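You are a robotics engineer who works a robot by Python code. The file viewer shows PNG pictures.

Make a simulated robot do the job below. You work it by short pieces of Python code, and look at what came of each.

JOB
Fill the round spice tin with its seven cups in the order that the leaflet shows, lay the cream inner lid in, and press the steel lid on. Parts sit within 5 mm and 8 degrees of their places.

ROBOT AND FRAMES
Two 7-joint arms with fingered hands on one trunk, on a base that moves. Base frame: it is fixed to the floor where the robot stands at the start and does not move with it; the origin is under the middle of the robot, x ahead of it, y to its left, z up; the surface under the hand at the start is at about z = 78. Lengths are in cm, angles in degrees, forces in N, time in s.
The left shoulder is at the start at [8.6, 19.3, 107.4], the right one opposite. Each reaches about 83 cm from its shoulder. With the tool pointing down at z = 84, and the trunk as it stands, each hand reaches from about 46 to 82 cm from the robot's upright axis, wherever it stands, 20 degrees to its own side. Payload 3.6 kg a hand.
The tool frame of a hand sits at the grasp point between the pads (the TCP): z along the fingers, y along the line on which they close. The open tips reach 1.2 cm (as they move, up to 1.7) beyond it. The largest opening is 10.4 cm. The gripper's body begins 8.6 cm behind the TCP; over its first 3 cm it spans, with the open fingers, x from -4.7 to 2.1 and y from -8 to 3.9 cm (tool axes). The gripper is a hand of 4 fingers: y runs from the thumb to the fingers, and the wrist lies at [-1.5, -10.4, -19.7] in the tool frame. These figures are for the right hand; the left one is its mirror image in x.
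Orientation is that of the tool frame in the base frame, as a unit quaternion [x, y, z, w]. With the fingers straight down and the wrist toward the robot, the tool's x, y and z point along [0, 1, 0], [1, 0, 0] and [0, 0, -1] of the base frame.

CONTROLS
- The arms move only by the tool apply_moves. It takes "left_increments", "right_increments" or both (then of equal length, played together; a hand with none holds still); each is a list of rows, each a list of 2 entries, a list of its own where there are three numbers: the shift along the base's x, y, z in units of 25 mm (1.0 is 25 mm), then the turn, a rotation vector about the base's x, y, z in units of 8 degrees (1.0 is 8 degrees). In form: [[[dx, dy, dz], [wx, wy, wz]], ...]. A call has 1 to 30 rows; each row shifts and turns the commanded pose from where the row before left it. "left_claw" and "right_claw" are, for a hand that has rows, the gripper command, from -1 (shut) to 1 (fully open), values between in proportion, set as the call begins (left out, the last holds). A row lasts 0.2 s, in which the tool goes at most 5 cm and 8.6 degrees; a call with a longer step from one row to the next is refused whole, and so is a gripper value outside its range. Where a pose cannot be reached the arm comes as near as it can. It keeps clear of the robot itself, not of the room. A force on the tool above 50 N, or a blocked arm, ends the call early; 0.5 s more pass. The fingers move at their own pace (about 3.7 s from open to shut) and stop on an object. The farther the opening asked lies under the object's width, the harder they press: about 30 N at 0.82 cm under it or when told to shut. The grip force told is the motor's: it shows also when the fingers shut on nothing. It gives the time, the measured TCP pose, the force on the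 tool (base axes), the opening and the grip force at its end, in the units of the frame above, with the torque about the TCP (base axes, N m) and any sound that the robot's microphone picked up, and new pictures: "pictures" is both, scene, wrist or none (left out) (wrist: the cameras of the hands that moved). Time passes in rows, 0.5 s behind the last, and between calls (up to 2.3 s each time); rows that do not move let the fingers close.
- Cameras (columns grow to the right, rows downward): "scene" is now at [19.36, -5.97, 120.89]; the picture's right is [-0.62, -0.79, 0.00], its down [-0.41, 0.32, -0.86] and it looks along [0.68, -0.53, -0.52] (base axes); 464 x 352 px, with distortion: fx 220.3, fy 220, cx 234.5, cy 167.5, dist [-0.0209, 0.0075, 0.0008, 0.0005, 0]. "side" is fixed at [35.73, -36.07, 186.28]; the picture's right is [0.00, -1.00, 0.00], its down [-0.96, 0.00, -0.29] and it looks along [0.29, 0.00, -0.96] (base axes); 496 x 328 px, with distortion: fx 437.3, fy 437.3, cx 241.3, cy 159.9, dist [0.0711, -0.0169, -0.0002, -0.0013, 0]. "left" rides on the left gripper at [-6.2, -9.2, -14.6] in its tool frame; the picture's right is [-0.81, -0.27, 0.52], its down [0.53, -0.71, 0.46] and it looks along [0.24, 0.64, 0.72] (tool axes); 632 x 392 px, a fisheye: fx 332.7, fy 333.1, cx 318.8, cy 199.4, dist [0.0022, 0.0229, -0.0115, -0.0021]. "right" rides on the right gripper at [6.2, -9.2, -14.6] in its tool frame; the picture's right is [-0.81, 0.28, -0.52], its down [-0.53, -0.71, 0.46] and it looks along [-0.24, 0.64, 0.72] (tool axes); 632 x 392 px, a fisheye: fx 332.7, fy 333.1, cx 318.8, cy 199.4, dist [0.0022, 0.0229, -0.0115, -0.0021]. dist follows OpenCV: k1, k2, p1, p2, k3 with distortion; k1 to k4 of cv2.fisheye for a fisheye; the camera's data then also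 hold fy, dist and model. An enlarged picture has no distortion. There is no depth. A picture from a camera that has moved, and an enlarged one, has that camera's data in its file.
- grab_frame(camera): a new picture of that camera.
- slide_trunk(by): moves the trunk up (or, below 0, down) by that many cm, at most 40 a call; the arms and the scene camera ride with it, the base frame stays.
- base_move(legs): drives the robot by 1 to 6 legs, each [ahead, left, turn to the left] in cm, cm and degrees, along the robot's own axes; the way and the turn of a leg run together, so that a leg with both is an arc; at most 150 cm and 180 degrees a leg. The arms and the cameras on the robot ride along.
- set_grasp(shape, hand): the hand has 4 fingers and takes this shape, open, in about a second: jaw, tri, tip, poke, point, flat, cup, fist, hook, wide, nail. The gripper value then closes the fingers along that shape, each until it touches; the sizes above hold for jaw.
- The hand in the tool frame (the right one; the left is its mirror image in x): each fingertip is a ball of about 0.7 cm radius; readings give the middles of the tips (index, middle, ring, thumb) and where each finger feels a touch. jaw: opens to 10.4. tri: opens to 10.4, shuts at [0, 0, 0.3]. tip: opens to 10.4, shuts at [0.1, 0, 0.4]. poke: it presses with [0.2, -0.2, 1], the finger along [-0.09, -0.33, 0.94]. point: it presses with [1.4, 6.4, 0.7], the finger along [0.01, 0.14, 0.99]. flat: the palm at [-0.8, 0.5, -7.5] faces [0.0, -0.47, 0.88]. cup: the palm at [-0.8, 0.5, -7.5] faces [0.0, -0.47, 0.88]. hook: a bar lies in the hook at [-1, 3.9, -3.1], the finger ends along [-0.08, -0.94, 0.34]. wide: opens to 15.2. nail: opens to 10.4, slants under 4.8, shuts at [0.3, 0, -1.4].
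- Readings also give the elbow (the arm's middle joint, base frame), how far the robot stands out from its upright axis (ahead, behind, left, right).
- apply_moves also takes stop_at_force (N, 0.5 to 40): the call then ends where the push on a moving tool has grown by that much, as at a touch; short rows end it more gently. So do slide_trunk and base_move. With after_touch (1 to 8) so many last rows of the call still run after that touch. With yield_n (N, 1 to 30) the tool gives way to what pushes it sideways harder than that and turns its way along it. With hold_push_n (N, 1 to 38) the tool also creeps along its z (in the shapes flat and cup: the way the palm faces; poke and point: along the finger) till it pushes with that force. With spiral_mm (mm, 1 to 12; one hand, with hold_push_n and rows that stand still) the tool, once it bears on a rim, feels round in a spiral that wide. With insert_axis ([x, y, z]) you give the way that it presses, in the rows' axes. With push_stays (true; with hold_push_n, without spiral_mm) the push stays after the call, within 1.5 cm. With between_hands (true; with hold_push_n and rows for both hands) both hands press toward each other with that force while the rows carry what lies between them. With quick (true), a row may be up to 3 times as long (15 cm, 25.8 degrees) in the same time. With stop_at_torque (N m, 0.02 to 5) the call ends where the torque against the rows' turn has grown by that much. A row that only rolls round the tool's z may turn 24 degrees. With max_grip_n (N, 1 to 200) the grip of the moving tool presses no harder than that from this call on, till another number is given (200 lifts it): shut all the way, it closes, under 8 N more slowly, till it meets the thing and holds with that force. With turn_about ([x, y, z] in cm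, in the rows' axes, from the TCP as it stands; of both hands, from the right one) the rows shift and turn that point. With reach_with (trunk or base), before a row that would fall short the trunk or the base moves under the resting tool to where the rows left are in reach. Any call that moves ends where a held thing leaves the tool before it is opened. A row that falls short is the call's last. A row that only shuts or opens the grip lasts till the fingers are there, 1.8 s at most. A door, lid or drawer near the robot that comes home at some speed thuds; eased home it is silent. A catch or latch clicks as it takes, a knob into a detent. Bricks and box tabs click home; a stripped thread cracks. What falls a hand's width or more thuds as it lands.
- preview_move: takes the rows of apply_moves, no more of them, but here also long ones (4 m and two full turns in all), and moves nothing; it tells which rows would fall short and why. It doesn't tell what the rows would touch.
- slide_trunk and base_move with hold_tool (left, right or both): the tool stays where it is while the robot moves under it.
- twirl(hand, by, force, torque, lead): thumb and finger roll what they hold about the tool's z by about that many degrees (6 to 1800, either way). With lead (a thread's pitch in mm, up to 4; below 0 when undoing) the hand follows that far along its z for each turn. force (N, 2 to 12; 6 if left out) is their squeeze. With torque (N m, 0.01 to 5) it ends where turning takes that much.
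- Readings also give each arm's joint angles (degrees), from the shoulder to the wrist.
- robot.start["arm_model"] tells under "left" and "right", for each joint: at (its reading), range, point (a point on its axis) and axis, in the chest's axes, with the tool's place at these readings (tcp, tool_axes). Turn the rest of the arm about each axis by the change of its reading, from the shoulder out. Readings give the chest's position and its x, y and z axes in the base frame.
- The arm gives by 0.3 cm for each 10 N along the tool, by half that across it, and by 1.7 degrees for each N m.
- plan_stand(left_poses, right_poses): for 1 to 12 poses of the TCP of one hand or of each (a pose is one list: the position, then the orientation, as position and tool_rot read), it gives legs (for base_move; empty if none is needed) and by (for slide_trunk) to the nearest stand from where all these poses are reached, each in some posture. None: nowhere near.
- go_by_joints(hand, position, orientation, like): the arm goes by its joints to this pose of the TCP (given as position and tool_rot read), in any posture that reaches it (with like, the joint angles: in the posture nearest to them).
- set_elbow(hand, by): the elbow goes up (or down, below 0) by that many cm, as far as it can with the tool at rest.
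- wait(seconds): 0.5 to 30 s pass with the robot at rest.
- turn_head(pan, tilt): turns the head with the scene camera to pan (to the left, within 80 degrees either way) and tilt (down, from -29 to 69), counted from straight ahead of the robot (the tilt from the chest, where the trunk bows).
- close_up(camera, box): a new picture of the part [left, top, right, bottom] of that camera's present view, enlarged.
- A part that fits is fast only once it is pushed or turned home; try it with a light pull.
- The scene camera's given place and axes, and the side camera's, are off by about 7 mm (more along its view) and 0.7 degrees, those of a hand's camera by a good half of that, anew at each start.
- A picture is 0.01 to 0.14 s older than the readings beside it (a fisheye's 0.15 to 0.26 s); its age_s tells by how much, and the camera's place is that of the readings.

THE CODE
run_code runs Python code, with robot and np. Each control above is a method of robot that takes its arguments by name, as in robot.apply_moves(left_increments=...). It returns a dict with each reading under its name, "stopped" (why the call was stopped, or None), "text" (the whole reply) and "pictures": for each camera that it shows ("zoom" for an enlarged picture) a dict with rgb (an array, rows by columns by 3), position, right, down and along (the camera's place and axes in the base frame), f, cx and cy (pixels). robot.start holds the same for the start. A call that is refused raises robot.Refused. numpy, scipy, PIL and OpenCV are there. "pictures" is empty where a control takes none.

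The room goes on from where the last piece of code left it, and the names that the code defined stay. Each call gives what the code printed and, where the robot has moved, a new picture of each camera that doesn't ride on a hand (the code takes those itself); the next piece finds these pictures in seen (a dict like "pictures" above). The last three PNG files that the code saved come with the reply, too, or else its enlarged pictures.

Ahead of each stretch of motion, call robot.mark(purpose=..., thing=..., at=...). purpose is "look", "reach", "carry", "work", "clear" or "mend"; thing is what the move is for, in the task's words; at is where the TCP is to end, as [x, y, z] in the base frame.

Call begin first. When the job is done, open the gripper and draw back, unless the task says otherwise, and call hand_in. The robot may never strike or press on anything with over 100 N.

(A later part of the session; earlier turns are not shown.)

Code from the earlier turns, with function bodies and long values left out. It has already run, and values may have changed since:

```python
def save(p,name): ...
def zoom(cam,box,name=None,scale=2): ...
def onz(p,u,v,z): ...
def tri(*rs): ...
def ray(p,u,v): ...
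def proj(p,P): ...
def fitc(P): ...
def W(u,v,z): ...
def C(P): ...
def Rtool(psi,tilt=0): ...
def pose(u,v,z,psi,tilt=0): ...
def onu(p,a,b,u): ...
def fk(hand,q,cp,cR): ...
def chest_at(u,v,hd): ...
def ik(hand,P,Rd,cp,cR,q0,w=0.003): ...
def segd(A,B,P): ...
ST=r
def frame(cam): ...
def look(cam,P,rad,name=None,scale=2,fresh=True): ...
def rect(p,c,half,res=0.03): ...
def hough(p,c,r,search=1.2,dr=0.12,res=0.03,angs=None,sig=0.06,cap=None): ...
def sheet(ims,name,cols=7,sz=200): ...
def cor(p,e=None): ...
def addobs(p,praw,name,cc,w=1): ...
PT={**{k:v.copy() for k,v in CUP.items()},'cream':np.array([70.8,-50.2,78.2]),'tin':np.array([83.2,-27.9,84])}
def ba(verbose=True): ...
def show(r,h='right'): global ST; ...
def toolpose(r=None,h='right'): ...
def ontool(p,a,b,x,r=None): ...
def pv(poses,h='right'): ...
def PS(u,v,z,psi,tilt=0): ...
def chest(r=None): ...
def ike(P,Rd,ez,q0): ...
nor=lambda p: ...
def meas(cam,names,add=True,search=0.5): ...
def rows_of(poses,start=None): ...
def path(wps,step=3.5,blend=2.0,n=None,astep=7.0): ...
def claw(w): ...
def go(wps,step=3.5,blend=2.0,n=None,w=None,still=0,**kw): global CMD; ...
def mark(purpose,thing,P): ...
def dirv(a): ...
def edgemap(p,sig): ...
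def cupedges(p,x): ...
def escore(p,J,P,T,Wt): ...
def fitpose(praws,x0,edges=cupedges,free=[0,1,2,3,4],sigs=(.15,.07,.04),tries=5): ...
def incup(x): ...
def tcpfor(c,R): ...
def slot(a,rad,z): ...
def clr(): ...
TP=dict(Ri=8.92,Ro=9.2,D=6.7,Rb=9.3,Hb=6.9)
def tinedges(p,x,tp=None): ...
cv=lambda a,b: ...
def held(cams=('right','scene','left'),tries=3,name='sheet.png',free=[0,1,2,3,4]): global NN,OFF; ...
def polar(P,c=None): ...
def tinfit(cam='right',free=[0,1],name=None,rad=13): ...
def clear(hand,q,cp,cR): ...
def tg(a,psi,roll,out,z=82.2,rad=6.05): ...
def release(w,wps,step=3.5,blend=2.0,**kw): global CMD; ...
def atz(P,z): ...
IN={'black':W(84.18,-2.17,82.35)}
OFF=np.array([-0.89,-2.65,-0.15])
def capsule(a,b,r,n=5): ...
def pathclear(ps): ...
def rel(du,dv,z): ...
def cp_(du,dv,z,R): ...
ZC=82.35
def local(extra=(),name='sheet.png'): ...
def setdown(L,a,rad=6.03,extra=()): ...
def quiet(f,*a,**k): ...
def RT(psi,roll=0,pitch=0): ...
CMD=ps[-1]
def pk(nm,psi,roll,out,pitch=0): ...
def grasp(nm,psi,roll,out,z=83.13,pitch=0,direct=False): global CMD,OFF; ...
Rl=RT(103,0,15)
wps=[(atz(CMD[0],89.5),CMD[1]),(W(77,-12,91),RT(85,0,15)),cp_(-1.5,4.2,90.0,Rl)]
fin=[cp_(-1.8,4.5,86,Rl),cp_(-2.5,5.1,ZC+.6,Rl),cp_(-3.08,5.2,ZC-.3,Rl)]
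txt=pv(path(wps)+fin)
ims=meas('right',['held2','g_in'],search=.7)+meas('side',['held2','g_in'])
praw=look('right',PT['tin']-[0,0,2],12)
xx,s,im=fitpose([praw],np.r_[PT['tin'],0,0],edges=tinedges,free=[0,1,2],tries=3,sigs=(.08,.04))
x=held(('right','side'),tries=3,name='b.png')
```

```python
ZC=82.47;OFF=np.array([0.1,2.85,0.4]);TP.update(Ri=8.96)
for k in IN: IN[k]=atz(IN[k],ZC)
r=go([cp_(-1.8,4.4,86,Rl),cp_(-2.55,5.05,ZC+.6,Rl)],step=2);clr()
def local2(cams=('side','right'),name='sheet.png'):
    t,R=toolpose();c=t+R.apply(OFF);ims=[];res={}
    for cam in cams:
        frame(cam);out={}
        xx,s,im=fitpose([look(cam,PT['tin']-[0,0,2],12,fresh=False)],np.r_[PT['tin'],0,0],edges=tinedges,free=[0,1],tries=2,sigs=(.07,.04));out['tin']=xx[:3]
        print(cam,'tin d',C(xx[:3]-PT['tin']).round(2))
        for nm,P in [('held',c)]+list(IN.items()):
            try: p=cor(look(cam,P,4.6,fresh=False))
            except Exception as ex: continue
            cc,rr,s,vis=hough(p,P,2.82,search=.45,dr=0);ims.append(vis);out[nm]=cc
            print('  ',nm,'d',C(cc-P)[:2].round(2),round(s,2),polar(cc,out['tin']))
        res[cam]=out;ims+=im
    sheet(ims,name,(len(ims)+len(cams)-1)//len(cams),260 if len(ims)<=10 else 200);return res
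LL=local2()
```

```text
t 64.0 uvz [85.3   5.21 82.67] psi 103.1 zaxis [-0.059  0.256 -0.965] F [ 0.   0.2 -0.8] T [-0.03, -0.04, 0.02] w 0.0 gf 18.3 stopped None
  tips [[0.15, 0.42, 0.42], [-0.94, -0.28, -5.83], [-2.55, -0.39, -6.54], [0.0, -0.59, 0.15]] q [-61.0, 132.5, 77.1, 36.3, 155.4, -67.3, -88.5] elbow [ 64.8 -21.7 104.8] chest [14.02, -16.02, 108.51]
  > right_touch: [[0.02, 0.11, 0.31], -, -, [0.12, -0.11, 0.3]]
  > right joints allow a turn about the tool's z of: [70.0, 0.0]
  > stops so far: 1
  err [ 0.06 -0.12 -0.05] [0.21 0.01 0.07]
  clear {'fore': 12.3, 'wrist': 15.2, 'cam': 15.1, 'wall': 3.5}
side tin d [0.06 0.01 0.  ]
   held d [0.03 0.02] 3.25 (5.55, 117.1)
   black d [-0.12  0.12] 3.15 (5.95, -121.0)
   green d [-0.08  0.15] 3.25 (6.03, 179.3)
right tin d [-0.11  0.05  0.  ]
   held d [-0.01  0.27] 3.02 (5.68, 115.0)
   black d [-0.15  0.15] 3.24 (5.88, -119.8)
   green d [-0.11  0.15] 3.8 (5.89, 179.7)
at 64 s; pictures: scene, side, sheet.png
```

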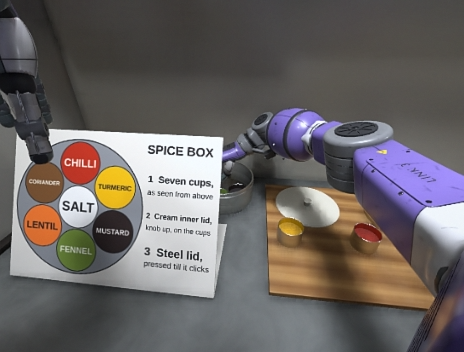

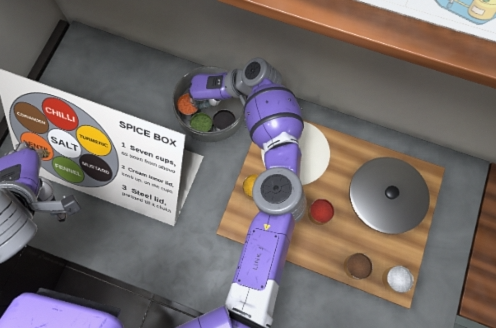

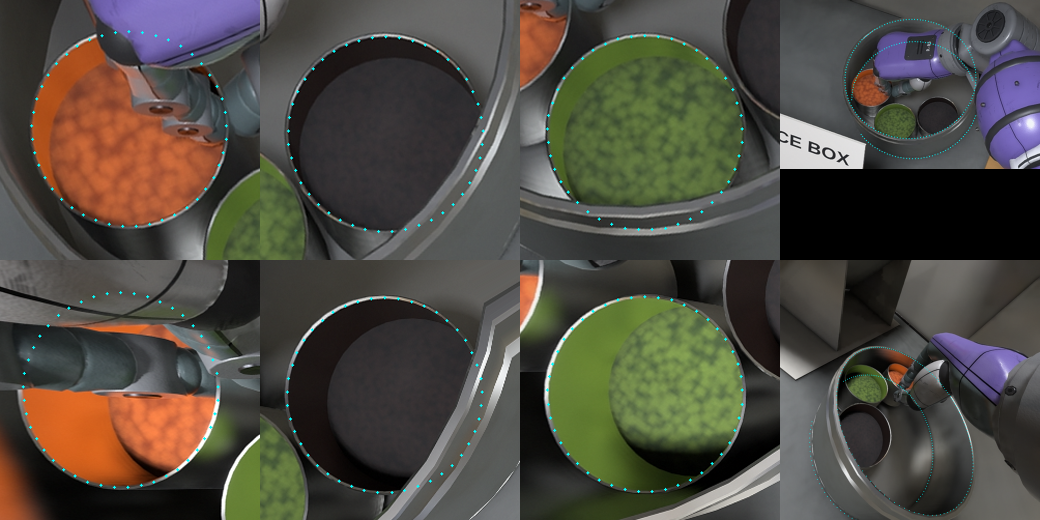

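```python
for k in IN: IN[k]=LL['side'][k]
def setdown(L,a,rad=6.0,cams=('side','right')):
    d=L['tin']+rad*dirv(a)-L['held'];d[2]=0;print('shift',C(d).round(2))
    P,R=CMD;h=L['held'][2]-ZC
    r=go([(P+d-[0,0,h-.35],R),(P+d-[0,0,h+.45],R)],n=7,blend=.1,stop_at_force=2.5)
    return local2(cams)
LL=setdown(LL['side'],120.3,6.0,cams=('side',))
```

```text
shift [-0.5   0.24  0.  ]
t 65.9 uvz [84.62  5.44 82.12] psi 103.1 zaxis [-0.059  0.256 -0.965] F [0.2 0.3 0.2] T [-0.05, 0.01, 0.0] w 0.0 gf 18.3 stopped stopped in row 7 (right hand): the force on the tool changed by as much as was asked; the commanded pose now lies on the row's line, as far along as the tool got
  tips [[0.15, 0.42, 0.42], [-0.94, -0.28, -5.83], [-2.55, -0.39, -6.54], [0.0, -0.59, 0.15]] q [-61.3, 131.3, 77.0, 39.7, 155.2, -65.1, -88.1] elbow [ 64.7 -22.3 104.6] chest [14.01, -16.02, 108.51]
  > right_touch: [[0.04, 0.13, 0.27], -, -, [0.17, -0.07, 0.32]]
  > right joints allow a turn about the tool's z of: [70.0, 0.0]
  > stops so far: 1
  > stopped in row 7 (right hand): the force on the tool changed by as much as was asked; the commanded pose now lies on the row's line, as far along as the tool got
  err [0. 0. 0.] [0. 0. 0.]
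side tin d [0.04 0.05 0.  ]
   held d [0.12 0.02] 3.16 (6.0, 121.2)
   black d [0.01 0.  ] 3.13 (5.96, -120.6)
   green d [ 0.   -0.01] 3.24 (6.01, 179.7)
at 66 s; pictures: scene, side, sheet.png
```

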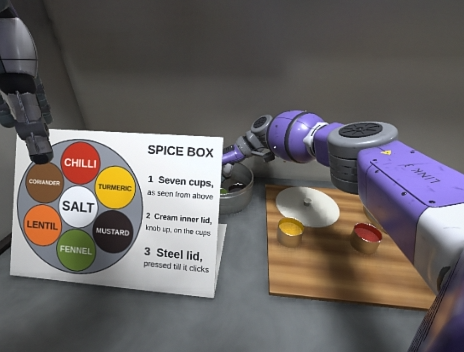

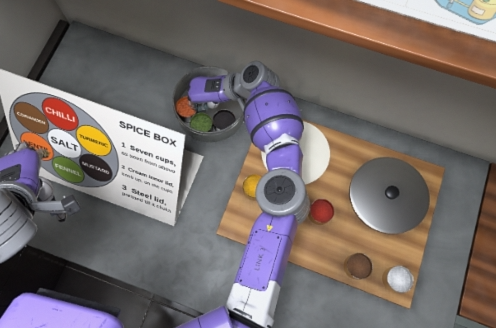

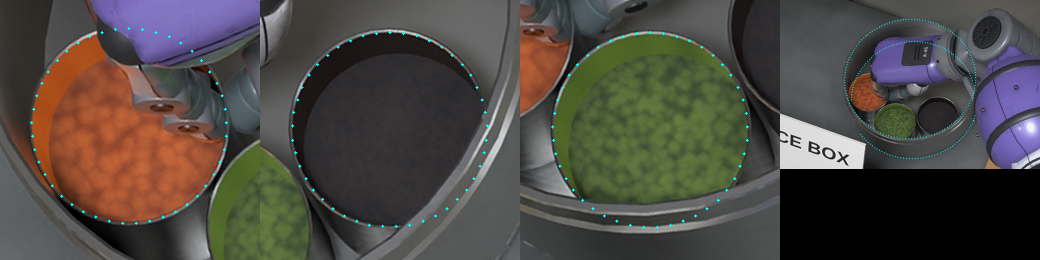

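```python
IN['orange']=atz(LL['side']['held'],ZC)
G,RG=pk('brown',30,0,'t',15)
P,R=CMD
wps=[(atz(P+W(0,-1,0),86),RT(101,0,15)),(atz(P+W(-1,-4,0),88.5),RT(95,0,15)),(W(76,-14,89),RT(72,0,15)),(atz(G+W(1,2,0),88),RT(33,0,15)),(atz(G,86),RG)]
pathclear(path(wps));txt=pv(path(wps)+[(atz(G,83.0),RG),(atz(G,89),RG)]);print(txt)
def survey(cam='side',names=None,upd=True):
    c=tinfit(cam);frame(cam);ims=[]
    for k in names or IN:
        p=cor(look(cam,IN[k],4.6,fresh=False));cc,rr,s,vis=hough(p,IN[k],2.82,search=.6,dr=0);ims.append(vis)
        print(k,C(cc).round(2),'d',C(cc-IN[k])[:2].round(2),round(s,2),polar(cc,c))
        if upd: IN[k]=cc
    return ims
if txt.startswith('every'):
    mark('clear','lentil cup',atz(G,86))
    r=release(1.1,wps,step=4)
    ims=survey()
    ims+=meas('right',['brown'],add=False);sheet(ims,'sheet.png',4,280)
```

```text
path clearance leaflet 13.2 tin 2.34
every row is in reach
right fingertips at the last pose, as now bent (base frame): [[39.5, -63.2, 88.8], [37.4, -64.6, 94.5], [37.3, -66.3, 95.3], [38.4, -63.5, 88.7]]
t 71.4 uvz [ 58.79 -45.71  86.14] psi 30.2 zaxis [ 0.221  0.13  -0.967] F [0.6 0.2 0.3] T [0.0, -0.01, 0.01] w 1.23 gf 0.0 stopped None
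  tips [[0.12, 1.25, 0.36], [-0.77, -0.43, -4.68], [-2.53, -0.73, -5.58], [0.04, -1.37, 0.28]] q [-40.4, 9.6, 87.1, 120.8, 110.4, -56.8, -44.3] elbow [ 18.1 -48.7  99.2] chest [14.04, -15.93, 108.61]
  > right joints allow a turn about the tool's z of: [60.0, -170.0]
  > stops so far: 1
  err [0.07 0.01 0.14] [-0.02  0.16  0.18]
tin by side [87.1   3.05 85.03] 2.76
black [84.06 -2.05 82.47] d [0.01 0.  ] 3.18 (5.94, -120.7)
green [81.08  3.11 82.47] d [-0.   -0.01] 3.21 (6.02, 179.4)
orange [83.96  8.22 82.47] d [-0.03  0.  ] 3.92 (6.04, 121.2)
right brown [ 61.2 -44.2  83.3] d [0.04 0.02] 2.849 2.96
at 71 s; pictures: scene, side, sheet.png
```

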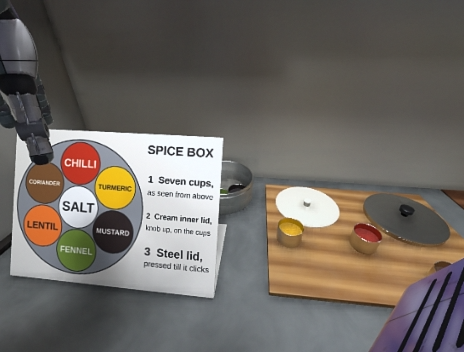

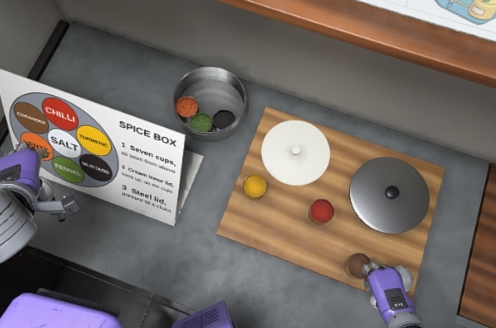

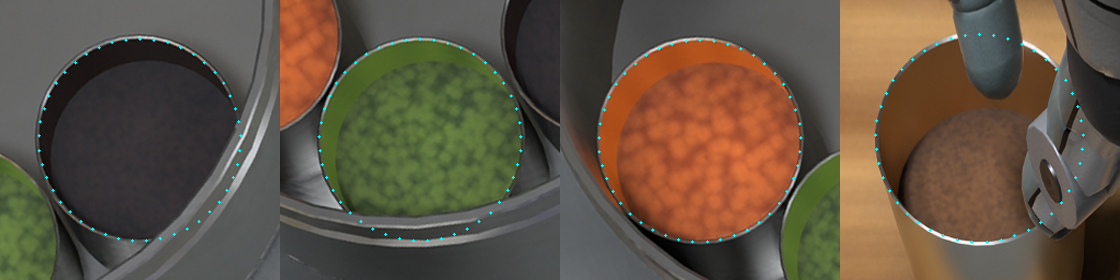

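```python
def grasp(nm,psi,roll,out,z=83.13,pitch=0,direct=False,cams=('right',)):
    global OFF,CMD
    G,RG=pk(nm,psi,roll,out,pitch)
    e=toolpose()[0]-CMD[0];G=G-e*.5;z=z-e[2]*.5
    r=go(([] if direct else [(atz(G,84.6),RG)])+[(atz(G,z),RG)],n=5 if direct else 7,blend=.5,stop_at_force=3)
    if toolpose()[0][2]>z+.35: print('HIGH STOP');return False
    r=go([],w=0,still=3,max_grip_n=18)
    t,R=toolpose();OFF=R.inv().apply(atz(PT[nm],83.28)-t)
    return held(cams,tries=4)
mark('reach','coriander cup',atz(G,83.03))
x=grasp('brown',30,0,'t',z=83.03,pitch=15)
Rc=RT(55,0,15)
wps=[(atz(CMD[0],89.5),CMD[1]),(W(72,-20,91),RT(45,0,15)),cp_(2.6,3.4,90.0,Rc)]
fin=[cp_(2.7,3.8,86,Rc),cp_(3.1,4.7,ZC+.6,Rc),cp_(3.1,5.15,ZC-.3,Rc)]
pathclear(path(wps)+fin);txt=pv(path(wps,4)+fin);print(txt)
```

```text
t 73.3 uvz [ 58.9  -45.61  83.05] psi 30.2 zaxis [ 0.221  0.13  -0.967] F [0.3 0.2 0. ] T [0.01, 0.02, 0.01] w 1.23 gf 0.1 stopped None
  tips [[0.12, 1.25, 0.36], [-0.77, -0.43, -4.68], [-2.53, -0.73, -5.58], [0.04, -1.37, 0.28]] q [-37.7, 9.2, 82.9, 119.4, 107.6, -55.5, -47.0] elbow [ 18.3 -48.4  97.6] chest [14.04, -15.93, 108.61]
  > right joints allow a turn about the tool's z of: [70.0, -170.0]
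  > stops so far: 1
  err [0.21 0.11 0.09] [-0.04  0.16  0.26]
t 74.6 uvz [ 58.87 -45.61  83.03] psi 30.3 zaxis [ 0.22   0.128 -0.967] F [-0.2  0.9 -0.3] T [0.0, 0.04, 0.0] w 0.0 gf 18.2 stopped None
  tips [[0.19, 0.66, 0.44], [-0.78, -0.32, -5.17], [-2.52, -0.7, -6.06], [-0.1, -0.39, 0.19]] q [-37.7, 9.2, 82.8, 119.4, 107.5, -55.5, -46.9] elbow [ 18.4 -48.4  97.6] chest [14.04, -15.94, 108.61]
  > left_mean force: [0.05, -0.1, -0.03]
  > right_mean force: [-0.02, -0.22, 0.06]
  > right_touch: [[0.08, 0.27, 0.3], -, -, [0.1, 0.11, 0.34]]
  > right joints allow a turn about the tool's z of: [70.0, -170.0]
  > stops so far: 1
  err [0.19 0.11 0.07] [-0.14  0.2   0.25]
held [ 61.35 -43.7   83.38] tilt [-1.3  1.5] 2.59 OFF [0.41 3.09 0.45] polar (53.33, -118.8)
  path clearance leaflet 3.9 tin 2.26
every row is in reach
right fingertips at the last pose, as now bent (base frame): [[85.5, -25.5, 81.6], [84.1, -27.7, 86.8], [84.6, -29.4, 87.4], [84.8, -26.4, 81.5]]
at 75 s; pictures: scene, side, sheet.png
```

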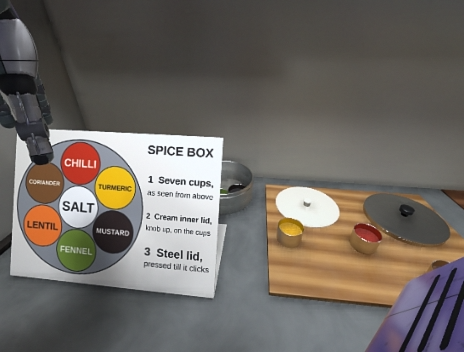

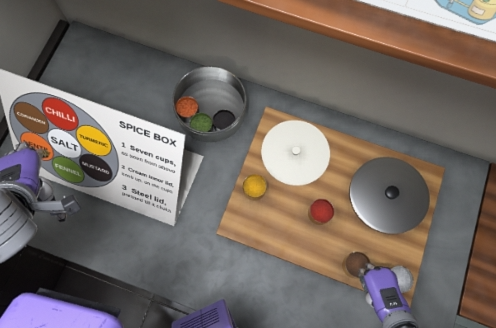

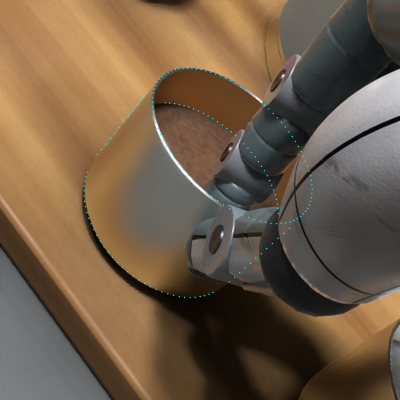

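```python
mark('carry','coriander cup',fin[-1][0])
def carry(wps,step=3.8):
    global CMD
    P,R=CMD;start=CMD
    ps=[(P+[0,0,.3],R),(P+[0,0,1.0],R)];CMD=ps[-1]
    ps+=path(wps,step);r=robot.apply_moves(right_increments=rows_of(ps,start));show(r)
    CMD=toolpose(r) if r['stopped'] else ps[-1]
    t,R=toolpose(r);print('  err',C(t-CMD[0]).round(2),np.degrees(C((R*CMD[1].inv()).as_rotvec())).round(2));clr();return r
r=carry(wps)
x=held(('right',),tries=4,name='a.png');x=held(('right','side'),tries=3);tinfit('right')
```

```text
t 79.3 uvz [88.09  3.56 89.51] psi 55.2 zaxis [ 0.144  0.212 -0.967] F [-0.4 -0.1 -1.3] T [0.01, 0.04, 0.0] w 0.0 gf 18.5 stopped None
  tips [[0.17, 0.71, 0.33], [-0.8, -0.17, -5.73], [-2.44, -0.45, -6.59], [-0.01, -0.42, 0.09]] q [-51.2, 112.4, 79.9, 81.9, 88.2, -33.0, 5.6] elbow [ 63.3 -32.5 108.4] chest [14.13, -15.95, 108.82]
  > right_touch: [[0.02, 0.33, 0.35], -, -, [0.1, -0.01, 0.42]]
  > right joints allow a turn about the tool's z of: [0.0, 0.0]
  > stops so far: 1
  err [-0.11 -0.1  -0.12] [-0.04  0.2   0.21]
  clear {'fore': 12.3, 'wrist': 9.1, 'cam': 4.0, 'wall': 12.7}
held [89.88  6.24 89.91] tilt [-0.1  0.7] 2.2 OFF [0.06 3.21 0.44] polar (4.27, 48.6)
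held [89.86  6.21 89.94] tilt [-0.3  0.9] 4.44 OFF [0.06 3.19 0.4 ] polar (4.24, 48.5)
tin by right [87.04  3.04 85.03] 2.34
at 79 s; pictures: scene, side, a.png, sheet.png
```

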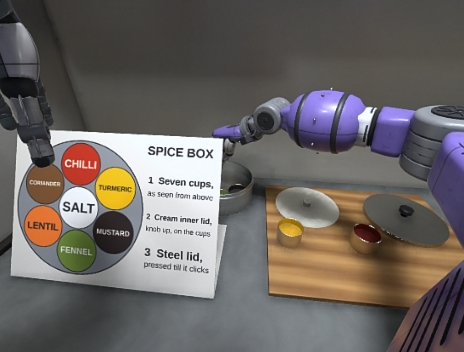

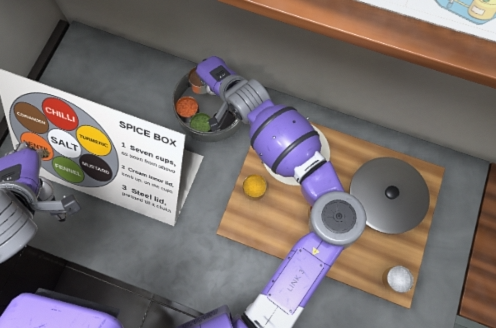

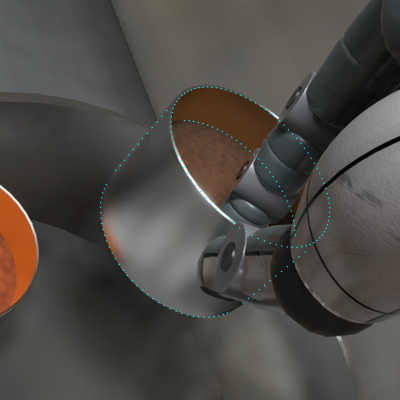

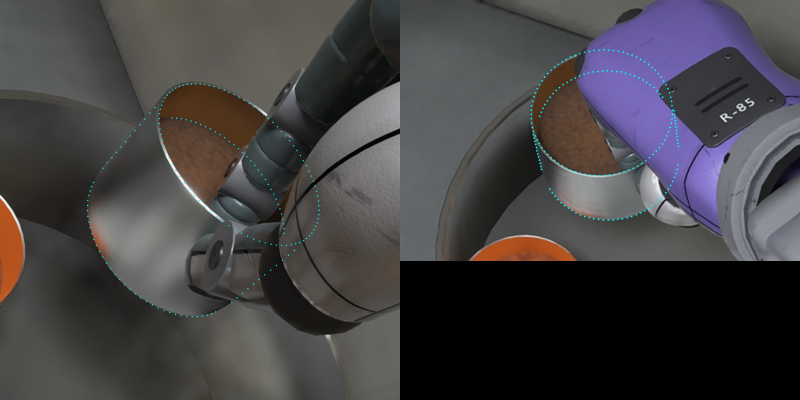

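```python
wps=[cp_(2.8,3.8,86,Rc),cp_(3.05,4.75,ZC+.6,Rc)]
txt=pv(path(wps,2)+[cp_(3.15,5.2,ZC-.3,Rc)]);print(txt)
if txt.startswith('every'):
    r=go(wps,step=2);clr();LL=local2()
```

```text
every row is in reach
right fingertips at the last pose, as now bent (base frame): [[85.4, -25.3, 81.5], [83.9, -27.5, 87.3], [84.5, -29.1, 88.0], [84.5, -26.0, 81.4]]
t 80.9 uvz [88.37  5.21 82.45] psi 55.2 zaxis [ 0.146  0.212 -0.966] F [-0.3  0.4 -0.4] T [-0.03, 0.0, 0.02] w 0.0 gf 18.1 stopped None
  tips [[0.17, 0.71, 0.33], [-0.8, -0.17, -5.73], [-2.44, -0.45, -6.59], [0.02, -0.35, 0.38]] q [-52.5, 117.5, 68.1, 77.6, 89.2, -20.3, 8.0] elbow [ 64.  -29.8 107.7] chest [14.2, -16.11, 108.64]
  > right_touch: [[0.11, 0.29, 0.36], -, -, [0.09, 0.01, 0.34]]
  > right joints allow a turn about the tool's z of: [0.0, 0.0]
  > stops so far: 1
  err [ 0.05  0.07 -0.18] [-0.06  0.09  0.2 ]
  clear {'fore': 10.7, 'wrist': 9.5, 'cam': 6.7, 'wall': 12.4}
side tin d [0.08 0.03 0.  ]
   held d [ 0.  -0.1] 2.38 (5.58, 57.3)
   black d [-0.02  0.  ] 1.63 (5.98, -121.1)
   green d [-0.    0.02] 2.95 (6.05, 179.4)
   orange d [ 0.01 -0.  ] 3.99 (6.04, 121.5)
right tin d [-0.13  0.08  0.  ]
   held d [ 0.01 -0.04] 2.71 (5.71, 55.5)
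   black d [-0.18 -0.12] 2.95 (6.1, -119.9)
   green d [-0.12 -0.18] 3.4 (5.96, -178.2)
   orange d [-0.12 -0.26] 4.43 (5.74, 122.4)
at 81 s; pictures: scene, side, sheet.png
```

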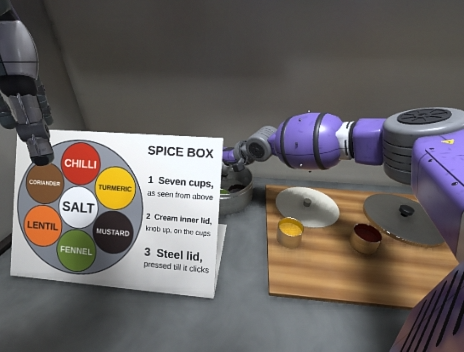

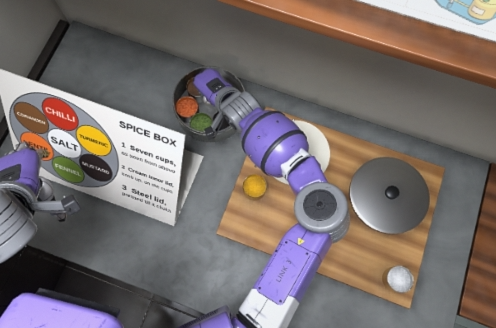

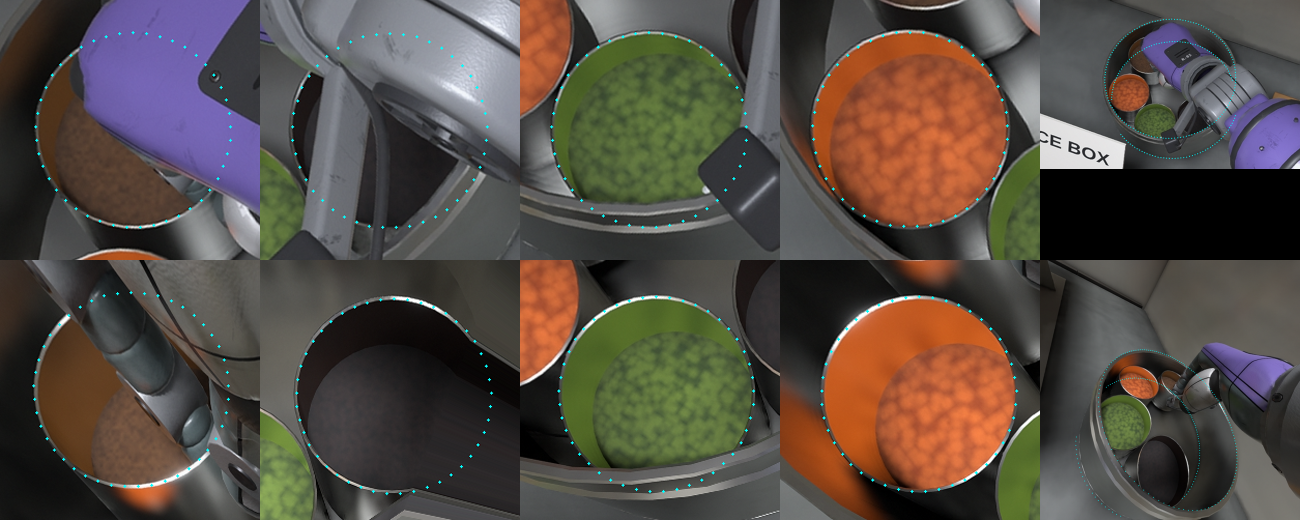

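```python
LL=setdown(LL['side'],59.0,5.98,cams=('side',))
```

```text
shift [0.07 0.43 0.  ]
t 82.8 uvz [88.41  5.71 82.14] psi 55.2 zaxis [ 0.146  0.212 -0.966] F [0.3 0.2 0.3] T [-0.02, 0.04, -0.04] w 0.0 gf 17.6 stopped stopped in row 7 (right hand): the force on the tool changed by as much as was asked; the commanded pose now lies on the row's line, as far along as the tool got
  tips [[0.15, 0.59, 0.34], [-0.8, -0.17, -5.73], [-2.44, -0.45, -6.59], [0.02, -0.35, 0.38]] q [-53.0, 118.6, 67.7, 76.7, 89.0, -19.5, 8.6] elbow [ 64.  -29.2 107.3] chest [14.18, -16.11, 108.64]
  > right_touch: [[0.12, 0.32, 0.35], -, -, [0.1, 0.03, 0.36]]
  > right joints allow a turn about the tool's z of: [0.0, 0.0]
  > stops so far: 1
  > stopped in row 7 (right hand): the force on the tool changed by as much as was asked; the commanded pose now lies on the row's line, as far along as the tool got
  err [0. 0. 0.] [0. 0. 0.]
side tin d [0.04 0.05 0.  ]
   held d [-0.03 -0.18] 2.19 (5.94, 58.9)
   black d [ 0.68 -0.26] 1.66 (5.89, -113.5)
   green d [-0.    0.02] 2.87 (6.01, 179.5)
   orange d [ 0.01 -0.  ] 3.99 (6.0, 121.3)
at 83 s; pictures: scene, side, sheet.png
```

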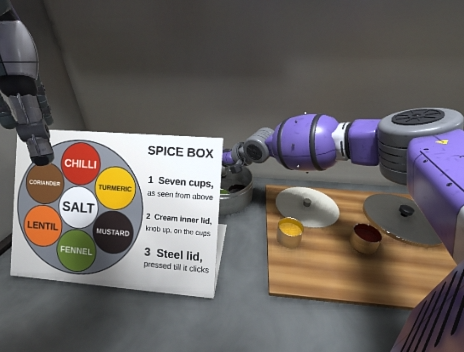

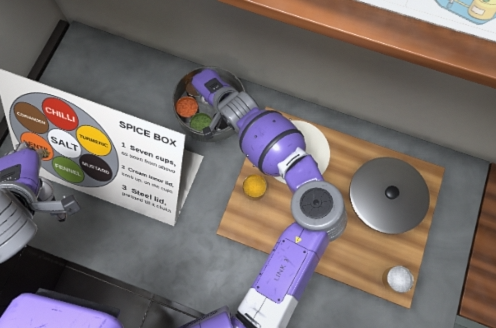

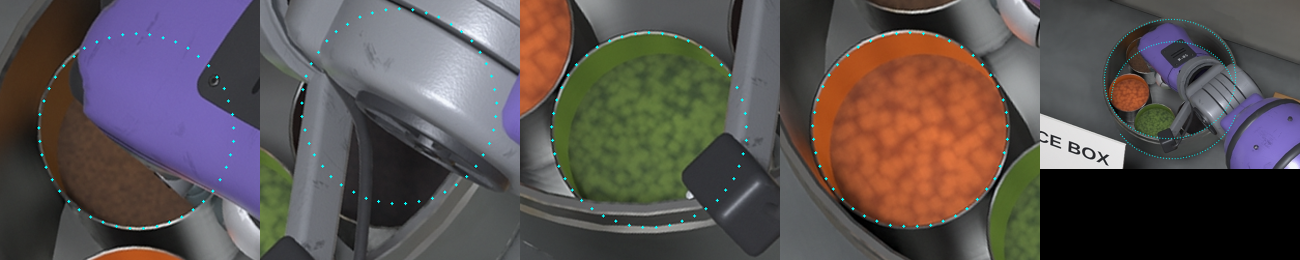

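```python
IN['brown']=atz(LL['side']['held'],ZC)
G,RG=pk('red',40,0,'t',15)
P,R=CMD
wps=[(atz(P+W(-.3,-.8,0),86),R),(atz(P+W(-1.5,-4.5,0),88.3),RT(54,0,15)),(atz(G+W(1,2,0),88),RT(41,0,15)),(atz(G,86),RG)]
pathclear(path(wps));txt=pv(path(wps)+[(atz(G,83.0),RG),(atz(G,89),RG)]);print(txt)
if txt.startswith('every'):
    mark('clear','coriander cup',atz(G,86))
    r=release(1.1,wps,step=4)
    ims=survey()
    ims+=meas('right',['red'],add=False);sheet(ims,'sheet.png',5,240)
```

```text
path clearance leaflet 4.7 tin 2.06
every row is in reach
right fingertips at the last pose, as now bent (base frame): [[52.3, -55.9, 88.7], [50.3, -57.5, 94.4], [50.5, -59.2, 95.2], [51.4, -56.3, 88.5]]
t 87.7 uvz [ 68.16 -34.45  85.85] psi 39.6 zaxis [ 0.197  0.169 -0.966] F [-0.3 -0.6  0.1] T [-0.02, 0.0, 0.04] w 1.19 gf 0.1 stopped None
  tips [[0.14, 1.24, 0.43], [-0.87, -0.42, -4.76], [-2.56, -0.68, -5.5], [-0.03, -1.36, 0.25]] q [-36.7, 31.5, 79.0, 123.7, 96.7, -50.0, -26.0] elbow [ 29.8 -52.7  98.8] chest [14.08, -15.93, 108.65]
  > right joints allow a turn about the tool's z of: [150.0, -180.0]
  > stops so far: 1
  err [ 0.05 -0.11 -0.15] [ 0.24  0.14 -0.3 ]
tin by side [87.09  3.03 85.03] 2.78
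black [84.06 -2.05 82.47] d [-0.  0.] 3.17 (5.92, -120.8)
green [81.08  3.11 82.47] d [-0.  0.] 3.21 (6.01, 179.3)
orange [83.97  8.22 82.47] d [ 0.01 -0.  ] 3.97 (6.05, 121.0)
brown [90.24  8.16 82.47] d [ 0.09 -0.02] 3.54 (6.02, 58.4)
right red [ 70.13 -32.66  83.29] d [-0.13 -0.22] 2.804 3.14
at 88 s; pictures: scene, side, sheet.png
```

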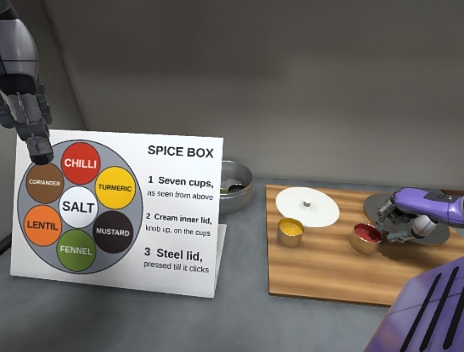

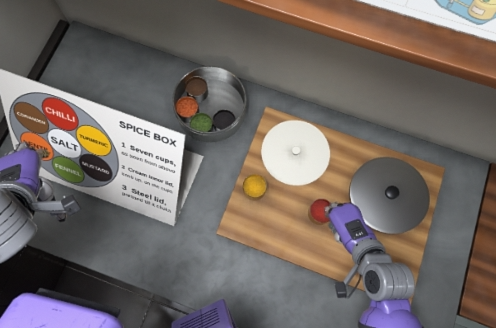

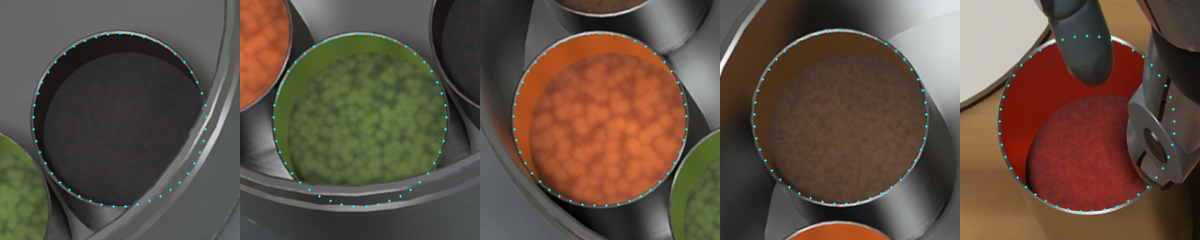

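```python
mark('reach','chilli cup',atz(G,83.0))
PT['red']=W(70.24,-32.5,83.3)
x=grasp('red',40,0,'t',z=82.96,pitch=15)
Rh=RT(38,0,15)
wps=[(atz(CMD[0],89.5),CMD[1]),(W(80,-15,90.5),RT(39,0,15)),cp_(4.4,-1.3,90.0,Rh)]
fin=[cp_(4.7,-1.1,86,Rh),cp_(5.6,-.5,ZC+.6,Rh),cp_(6.05,0,ZC-.3,Rh)]
pathclear(path(wps)+fin);txt=pv(path(wps,4)+fin);print(txt)
if x is not False and ST['right_gripper_force']>15 and txt.startswith('every'):
    mark('carry','chilli cup',fin[-1][0])
    r=carry(wps)
    x=held(('right',),tries=4,name='a.png');tinfit('right')
```

```text
t 89.5 uvz [ 68.17 -34.44  83.06] psi 39.7 zaxis [ 0.197  0.169 -0.966] F [ 0.   0.2 -0.2] T [0.01, 0.04, -0.01] w 1.19 gf 0.1 stopped None
  tips [[0.14, 1.24, 0.43], [-0.87, -0.42, -4.76], [-2.56, -0.68, -5.5], [-0.03, -1.36, 0.25]] q [-34.8, 30.6, 73.5, 122.5, 94.5, -47.5, -28.7] elbow [ 29.6 -52.4  97.6] chest [14.09, -15.93, 108.64]
  > right joints allow a turn about the tool's z of: [150.0, -180.0]
  > stops so far: 1
  err [ 0.11 -0.08  0.03] [ 0.23  0.14 -0.24]
t 91.0 uvz [ 68.17 -34.44  83.05] psi 39.7 zaxis [ 0.197  0.169 -0.966] F [ 0.7 -0.8 -0.3] T [-0.04, -0.03, 0.0] w 0.0 gf 17.6 stopped None
  tips [[0.21, 0.4, 0.41], [-0.91, -0.44, -5.19], [-2.53, -0.72, -6.19], [-0.14, -0.7, 0.22]] q [-34.8, 30.6, 73.5, 122.5, 94.5, -47.5, -28.7] elbow [ 29.6 -52.4  97.6] chest [14.1, -15.94, 108.64]
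  > left_mean force: [0.04, 0.34, 0.07]
  > right_mean force: [0.13, 0.08, -0.02]
  > right_touch: [[0.0, 0.04, 0.33], -, -, [0.05, -0.2, 0.29]]
  > right joints allow a turn about the tool's z of: [150.0, -180.0]
  > stops so far: 1
  err [ 0.11 -0.08  0.02] [ 0.23  0.14 -0.24]
held [ 69.77 -32.09  83.42] tilt [-1.6 -0.6] 2.8 OFF [0.78 2.73 0.35] polar (39.14, -116.2)
  path clearance leaflet 3.9 tin 0.21
every row is in reach
right fingertips at the last pose, as now bent (base frame): [[86.2, -31.3, 81.5], [84.4, -33.0, 86.8], [84.4, -34.7, 87.4], [85.3, -32.0, 81.4]]
t 94.9 uvz [89.93 -0.63 89.54] psi 38.0 zaxis [ 0.203  0.159 -0.966] F [ 0.2  0.2 -0.8] T [0.0, 0.05, 0.0] w 0.0 gf 18.0 stopped None
  tips [[0.21, 0.4, 0.41], [-0.86, -0.34, -5.89], [-2.52, -0.44, -6.59], [0.0, -0.71, 0.29]] q [-41.3, 108.7, 67.9, 89.3, 63.7, -36.4, 40.5] elbow [ 62.4 -34.8 109.5] chest [14.1, -15.94, 108.67]
  > right_touch: [[0.11, 0.02, 0.29], -, -, [0.12, -0.24, 0.34]]
  > right joints allow a turn about the tool's z of: [120.0, -10.0]
  > stops so far: 1
  err [ 0.15 -0.06 -0.1 ] [-0.01  0.04 -0.01]
  clear {'fore': 13.4, 'wrist': 9.0, 'cam': 3.9, 'wall': 14.8}
held [92.71  2.03 89.05] tilt [-0.6 -0.2] 2.3 OFF [0.38 3.57 1.47] polar (5.75, -10.0)
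tin by right [87.08  3.02 85.03] 2.35
at 95 s; pictures: scene, side, sheet.png, a.png
```

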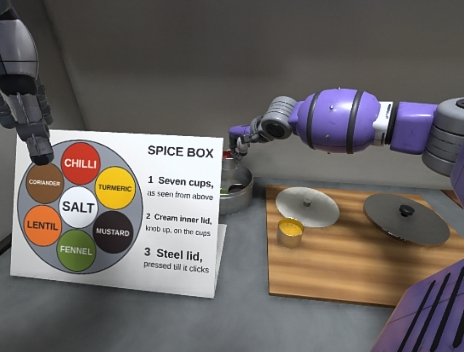

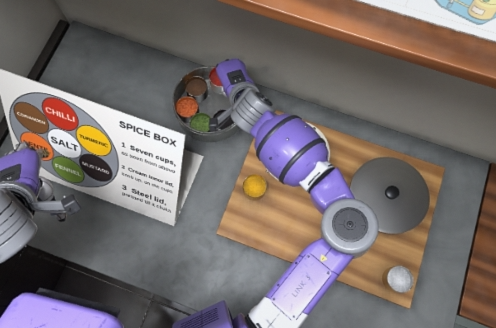

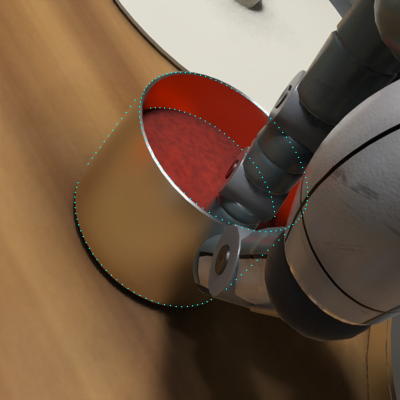

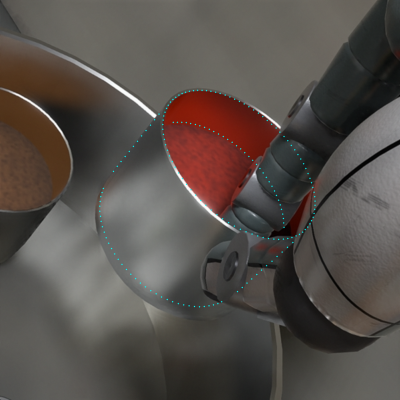

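```python
OFF=np.array([0.78,2.75,0.38])
x=held(('right','side'),tries=2)
for psi in (22,26,30,38):
    R_=RT(psi,0,15);print(psi);pathclear([cp_(6.03,0,ZC,R_)]);pathclear(path([cp_(4.7,-1.1,86,RT((38+psi)/2,0,15)),cp_(5.6,-.5,ZC+.6,R_)],2))
```

```text
held [91.74  1.52 89.83] tilt [-2.1  0.7] 4.56 OFF [0.58 2.73 0.43] polar (4.93, -17.9)
22
  path clearance leaflet 5.4 tin 1.0
  path clearance leaflet 3.7 tin 1.56
26
  path clearance leaflet 6.4 tin 0.89
  path clearance leaflet 3.8 tin 1.47
30
  path clearance leaflet 6.8 tin 0.79
  path clearance leaflet 3.9 tin 1.39
38
  path clearance leaflet 7.7 tin 0.63
  path clearance leaflet 4.0 tin 1.25
at 95 s; pictures: sheet.png
```

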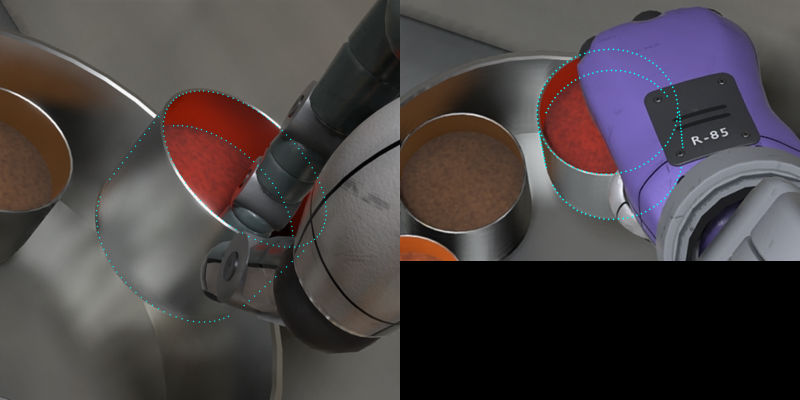

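```python
Rh=RT(32,0,15)
wps=[cp_(4.7,-1.1,86,RT(35,0,15)),cp_(5.55,-.5,ZC+.6,Rh)]
txt=pv(path(wps,2)+[cp_(6.05,0,ZC-.3,Rh)]);print(txt)
if txt.startswith('every'):
    r=go(wps,step=2);clr();LL=local2()
```

```text
every row is in reach
right fingertips at the last pose, as now bent (base frame): [[86.1, -30.8, 81.5], [84.1, -32.4, 87.4], [84.1, -34.0, 88.1], [85.1, -31.2, 81.4]]
t 96.6 uvz [90.66  0.54 82.71] psi 31.9 zaxis [ 0.218  0.135 -0.967] F [ 0.  -0.4 -0.3] T [-0.03, 0.0, -0.01] w 0.0 gf 18.0 stopped None
  tips [[0.21, 0.4, 0.41], [-0.86, -0.34, -5.89], [-2.52, -0.44, -6.59], [0.0, -0.71, 0.29]] q [-50.1, 114.2, 66.0, 85.5, 47.0, -33.4, 62.2] elbow [ 63.3 -31.4 107.9] chest [14.1, -15.94, 108.67]
  > right_touch: [[0.03, 0.07, 0.27], -, -, [0.08, -0.19, 0.33]]
  > right joints allow a turn about the tool's z of: [100.0, -10.0]
  > stops so far: 1
  err [ 0.08 -0.04 -0.07] [-0.08  0.12 -0.11]
  clear {'fore': 10.8, 'wrist': 7.9, 'cam': 6.4, 'wall': 14.9}
side tin d [ 0.   -0.02  0.  ]
   held d [ 0.09 -0.01] 2.17 (5.75, -5.5)
   black d [-0.01  0.02] 1.71 (5.88, -120.7)
   green d [-0.    0.02] 2.82 (5.98, 179.0)
   orange d [ 0. -0.] 3.99 (6.04, 120.7)
   brown d [0. 0.] 3.38 (6.06, 58.2)
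right tin d [ 0.01 -0.    0.  ]
   held d [ 0.09 -0.06] 3.01 (5.75, -6.1)
   black d [-0.  0.] 3.8 (5.9, -120.6)
   green d [-0.04 -0.03] 3.35 (6.02, 179.5)
   orange d [-0.03 -0.  ] 4.37 (6.05, 121.1)
   brown d [0.03 0.05] 3.41 (6.09, 58.2)
at 97 s; pictures: scene, side, sheet.png
```

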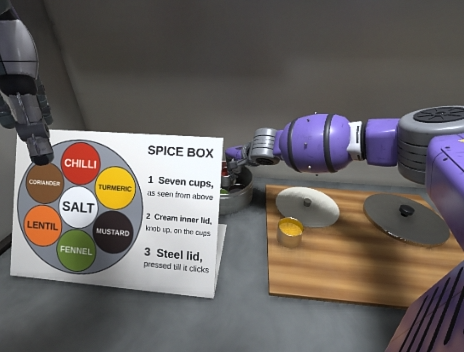

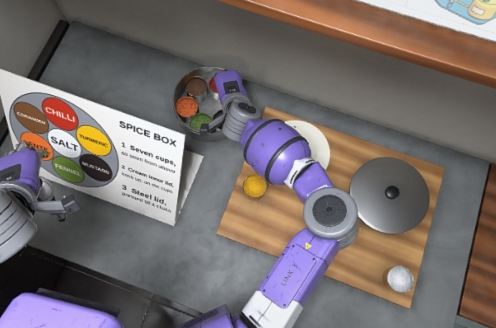

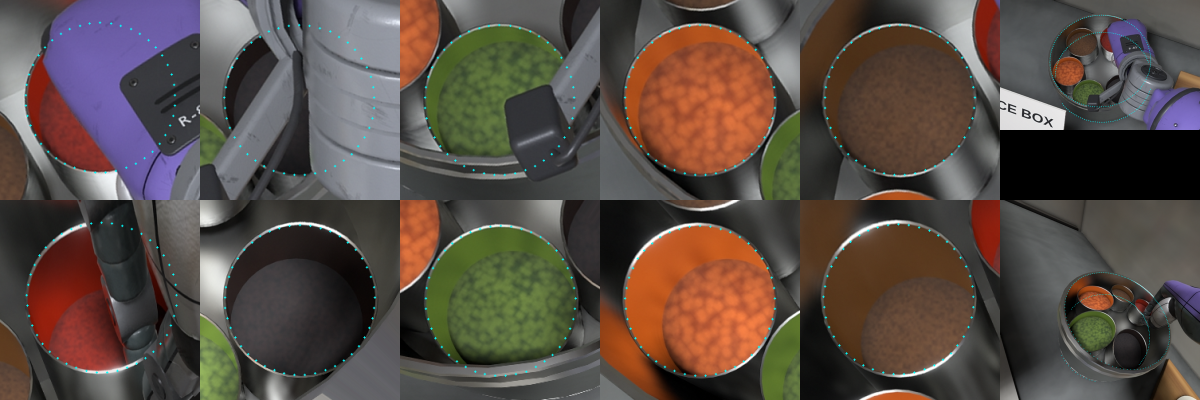

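```python
LL=setdown(LL['side'],-0.3,6.04)
```

```text
shift [0.32 0.52 0.  ]
t 98.4 uvz [90.97  1.13 82.07] psi 31.9 zaxis [ 0.218  0.135 -0.967] F [ 0.2 -0.7  0.1] T [-0.01, 0.02, -0.02] w 0.0 gf 18.2 stopped stopped in row 7 (right hand): the force on the tool changed by as much as was asked; the commanded pose now lies on the row's line, as far along as the tool got
  tips [[0.21, 0.4, 0.41], [-0.86, -0.34, -5.89], [-2.52, -0.44, -6.59], [0.0, -0.71, 0.29]] q [-51.0, 115.5, 65.8, 84.0, 46.5, -32.6, 63.1] elbow [ 63.7 -31.1 107.6] chest [14.08, -15.94, 108.67]
  > right_touch: [[0.13, 0.01, 0.33], -, -, [0.08, -0.24, 0.29]]
  > right joints allow a turn about the tool's z of: [100.0, -10.0]
  > stops so far: 1
  > stopped in row 7 (right hand): the force on the tool changed by as much as was asked; the commanded pose now lies on the row's line, as far along as the tool got
  err [0. 0. 0.] [0. 0. 0.]
side tin d [-0.01 -0.01  0.  ]
   held d [ 0.06 -0.16] 2.11 (6.02, -1.1)
   black d [-0.01  0.02] 1.61 (5.87, -120.6)
   green d [-0.01  0.01] 2.88 (5.97, 179.1)
   orange d [ 0. -0.] 4.0 (6.03, 120.6)
   brown d [0. 0.] 3.36 (6.06, 58.1)
right tin d [-0.1  -0.04  0.  ]
   held d [ 0.15 -0.16] 2.98 (6.2, -0.7)
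   black d [-0.12 -0.05] 3.43 (5.92, -120.6)
   green d [-0.15 -0.05] 3.25 (6.01, 179.4)
   orange d [-0.12 -0.01] 4.25 (6.06, 120.7)
   brown d [-0.07  0.03] 3.4 (6.12, 58.2)
at 98 s; pictures: scene, side, sheet.png
```

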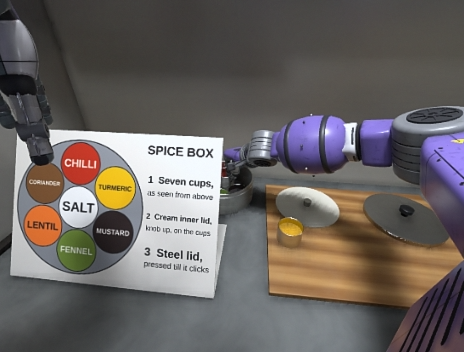

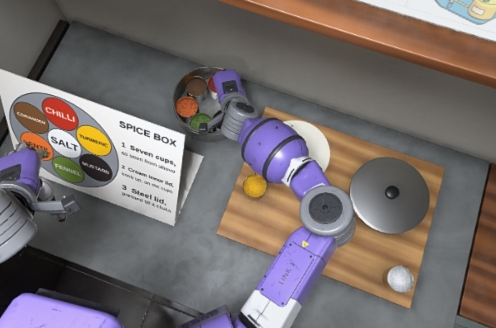

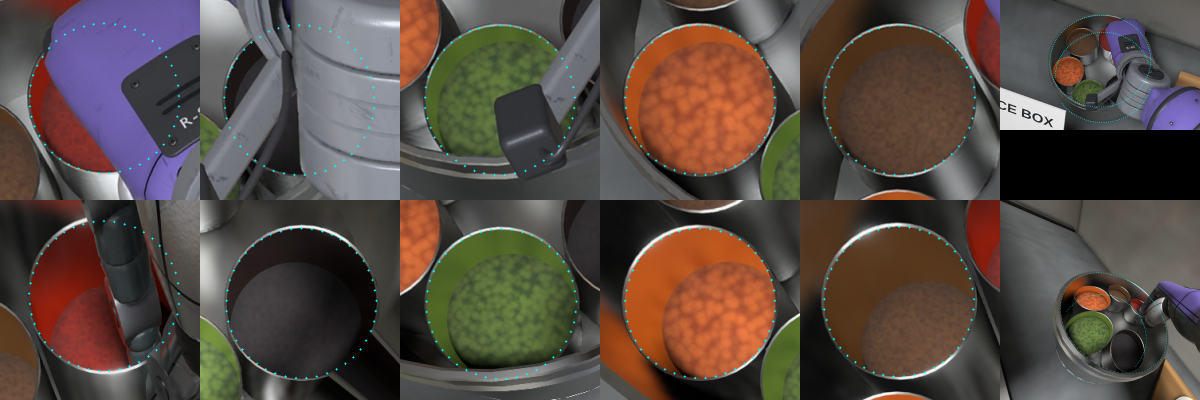

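```python
IN['red']=atz(LL['side']['held'],ZC)
G,RG=pk('yellow',70,7,'i')
P,R=CMD
wps=[(atz(P+W(-.6,-.3,0),86),R),(atz(P+W(-3,-3.5,0),88.3),RT(40,0,13)),(atz(G+W(2,1,0),88),RT(66,6,2)),(atz(G,86),RG)]
pathclear(path(wps));txt=pv(path(wps)+[(atz(G,83.0),RG),(atz(G,89),RG),(W(89.3,.7,90),RT(100,7)),(W(89.5,.6,82),RT(100,7))]);print(txt)
if txt.startswith('every'):
    mark('clear','chilli cup',atz(G,86))
    r=release(1.1,wps,step=4)
    ims=survey()
    ims+=meas('right',['yellow'],add=False);sheet(ims,'sheet.png',6,200)
```

```text
path clearance leaflet 4.1 tin 1.67
every row is in reach
right fingertips at the last pose, as now bent (base frame): [[83.9, -30.6, 81.6], [84.0, -31.4, 88.0], [85.5, -31.7, 88.9], [83.8, -31.7, 81.8]]
t 102.1 uvz [ 71.3  -12.71  85.98] psi 69.9 zaxis [ 0.118 -0.037 -0.992] F [0.3 0.6 0. ] T [0.03, -0.03, -0.02] w 1.18 gf 0.0 stopped None
  tips [[0.15, 1.3, 0.45], [-0.92, -0.24, -4.77], [-2.48, -0.72, -5.52], [0.0, -1.3, 0.37]] q [-28.3, 76.4, 63.0, 123.7, 81.2, -55.9, -5.5] elbow [ 52.4 -47.3 104.1] chest [14.09, -15.94, 108.69]
  > right joints allow a turn about the tool's z of: [150.0, -180.0]
  > stops so far: 1
  err [-0.04  0.   -0.02] [ 0.26 -0.2  -0.06]
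tin by side [87.05  3.02 85.03] 2.7
black [84.06 -2.05 82.47] d [-0.  0.] 3.15 (5.89, -120.5)
green [81.08  3.11 82.47] d [-0. -0.] 3.2 (5.97, 179.2)
orange [83.97  8.21 82.47] d [ 0. -0.] 3.97 (6.03, 120.7)
brown [90.23  8.18 82.47] d [-0.01  0.01] 3.52 (6.06, 58.3)
red [92.95  3.01 82.47] d [-0.11  0.1 ] 4.11 (5.9, -0.2)
right yellow [ 70.2  -15.55  83.3 ] d [-0.1  -0.14] 2.819 3.69
at 102 s; pictures: scene, side, sheet.png
```

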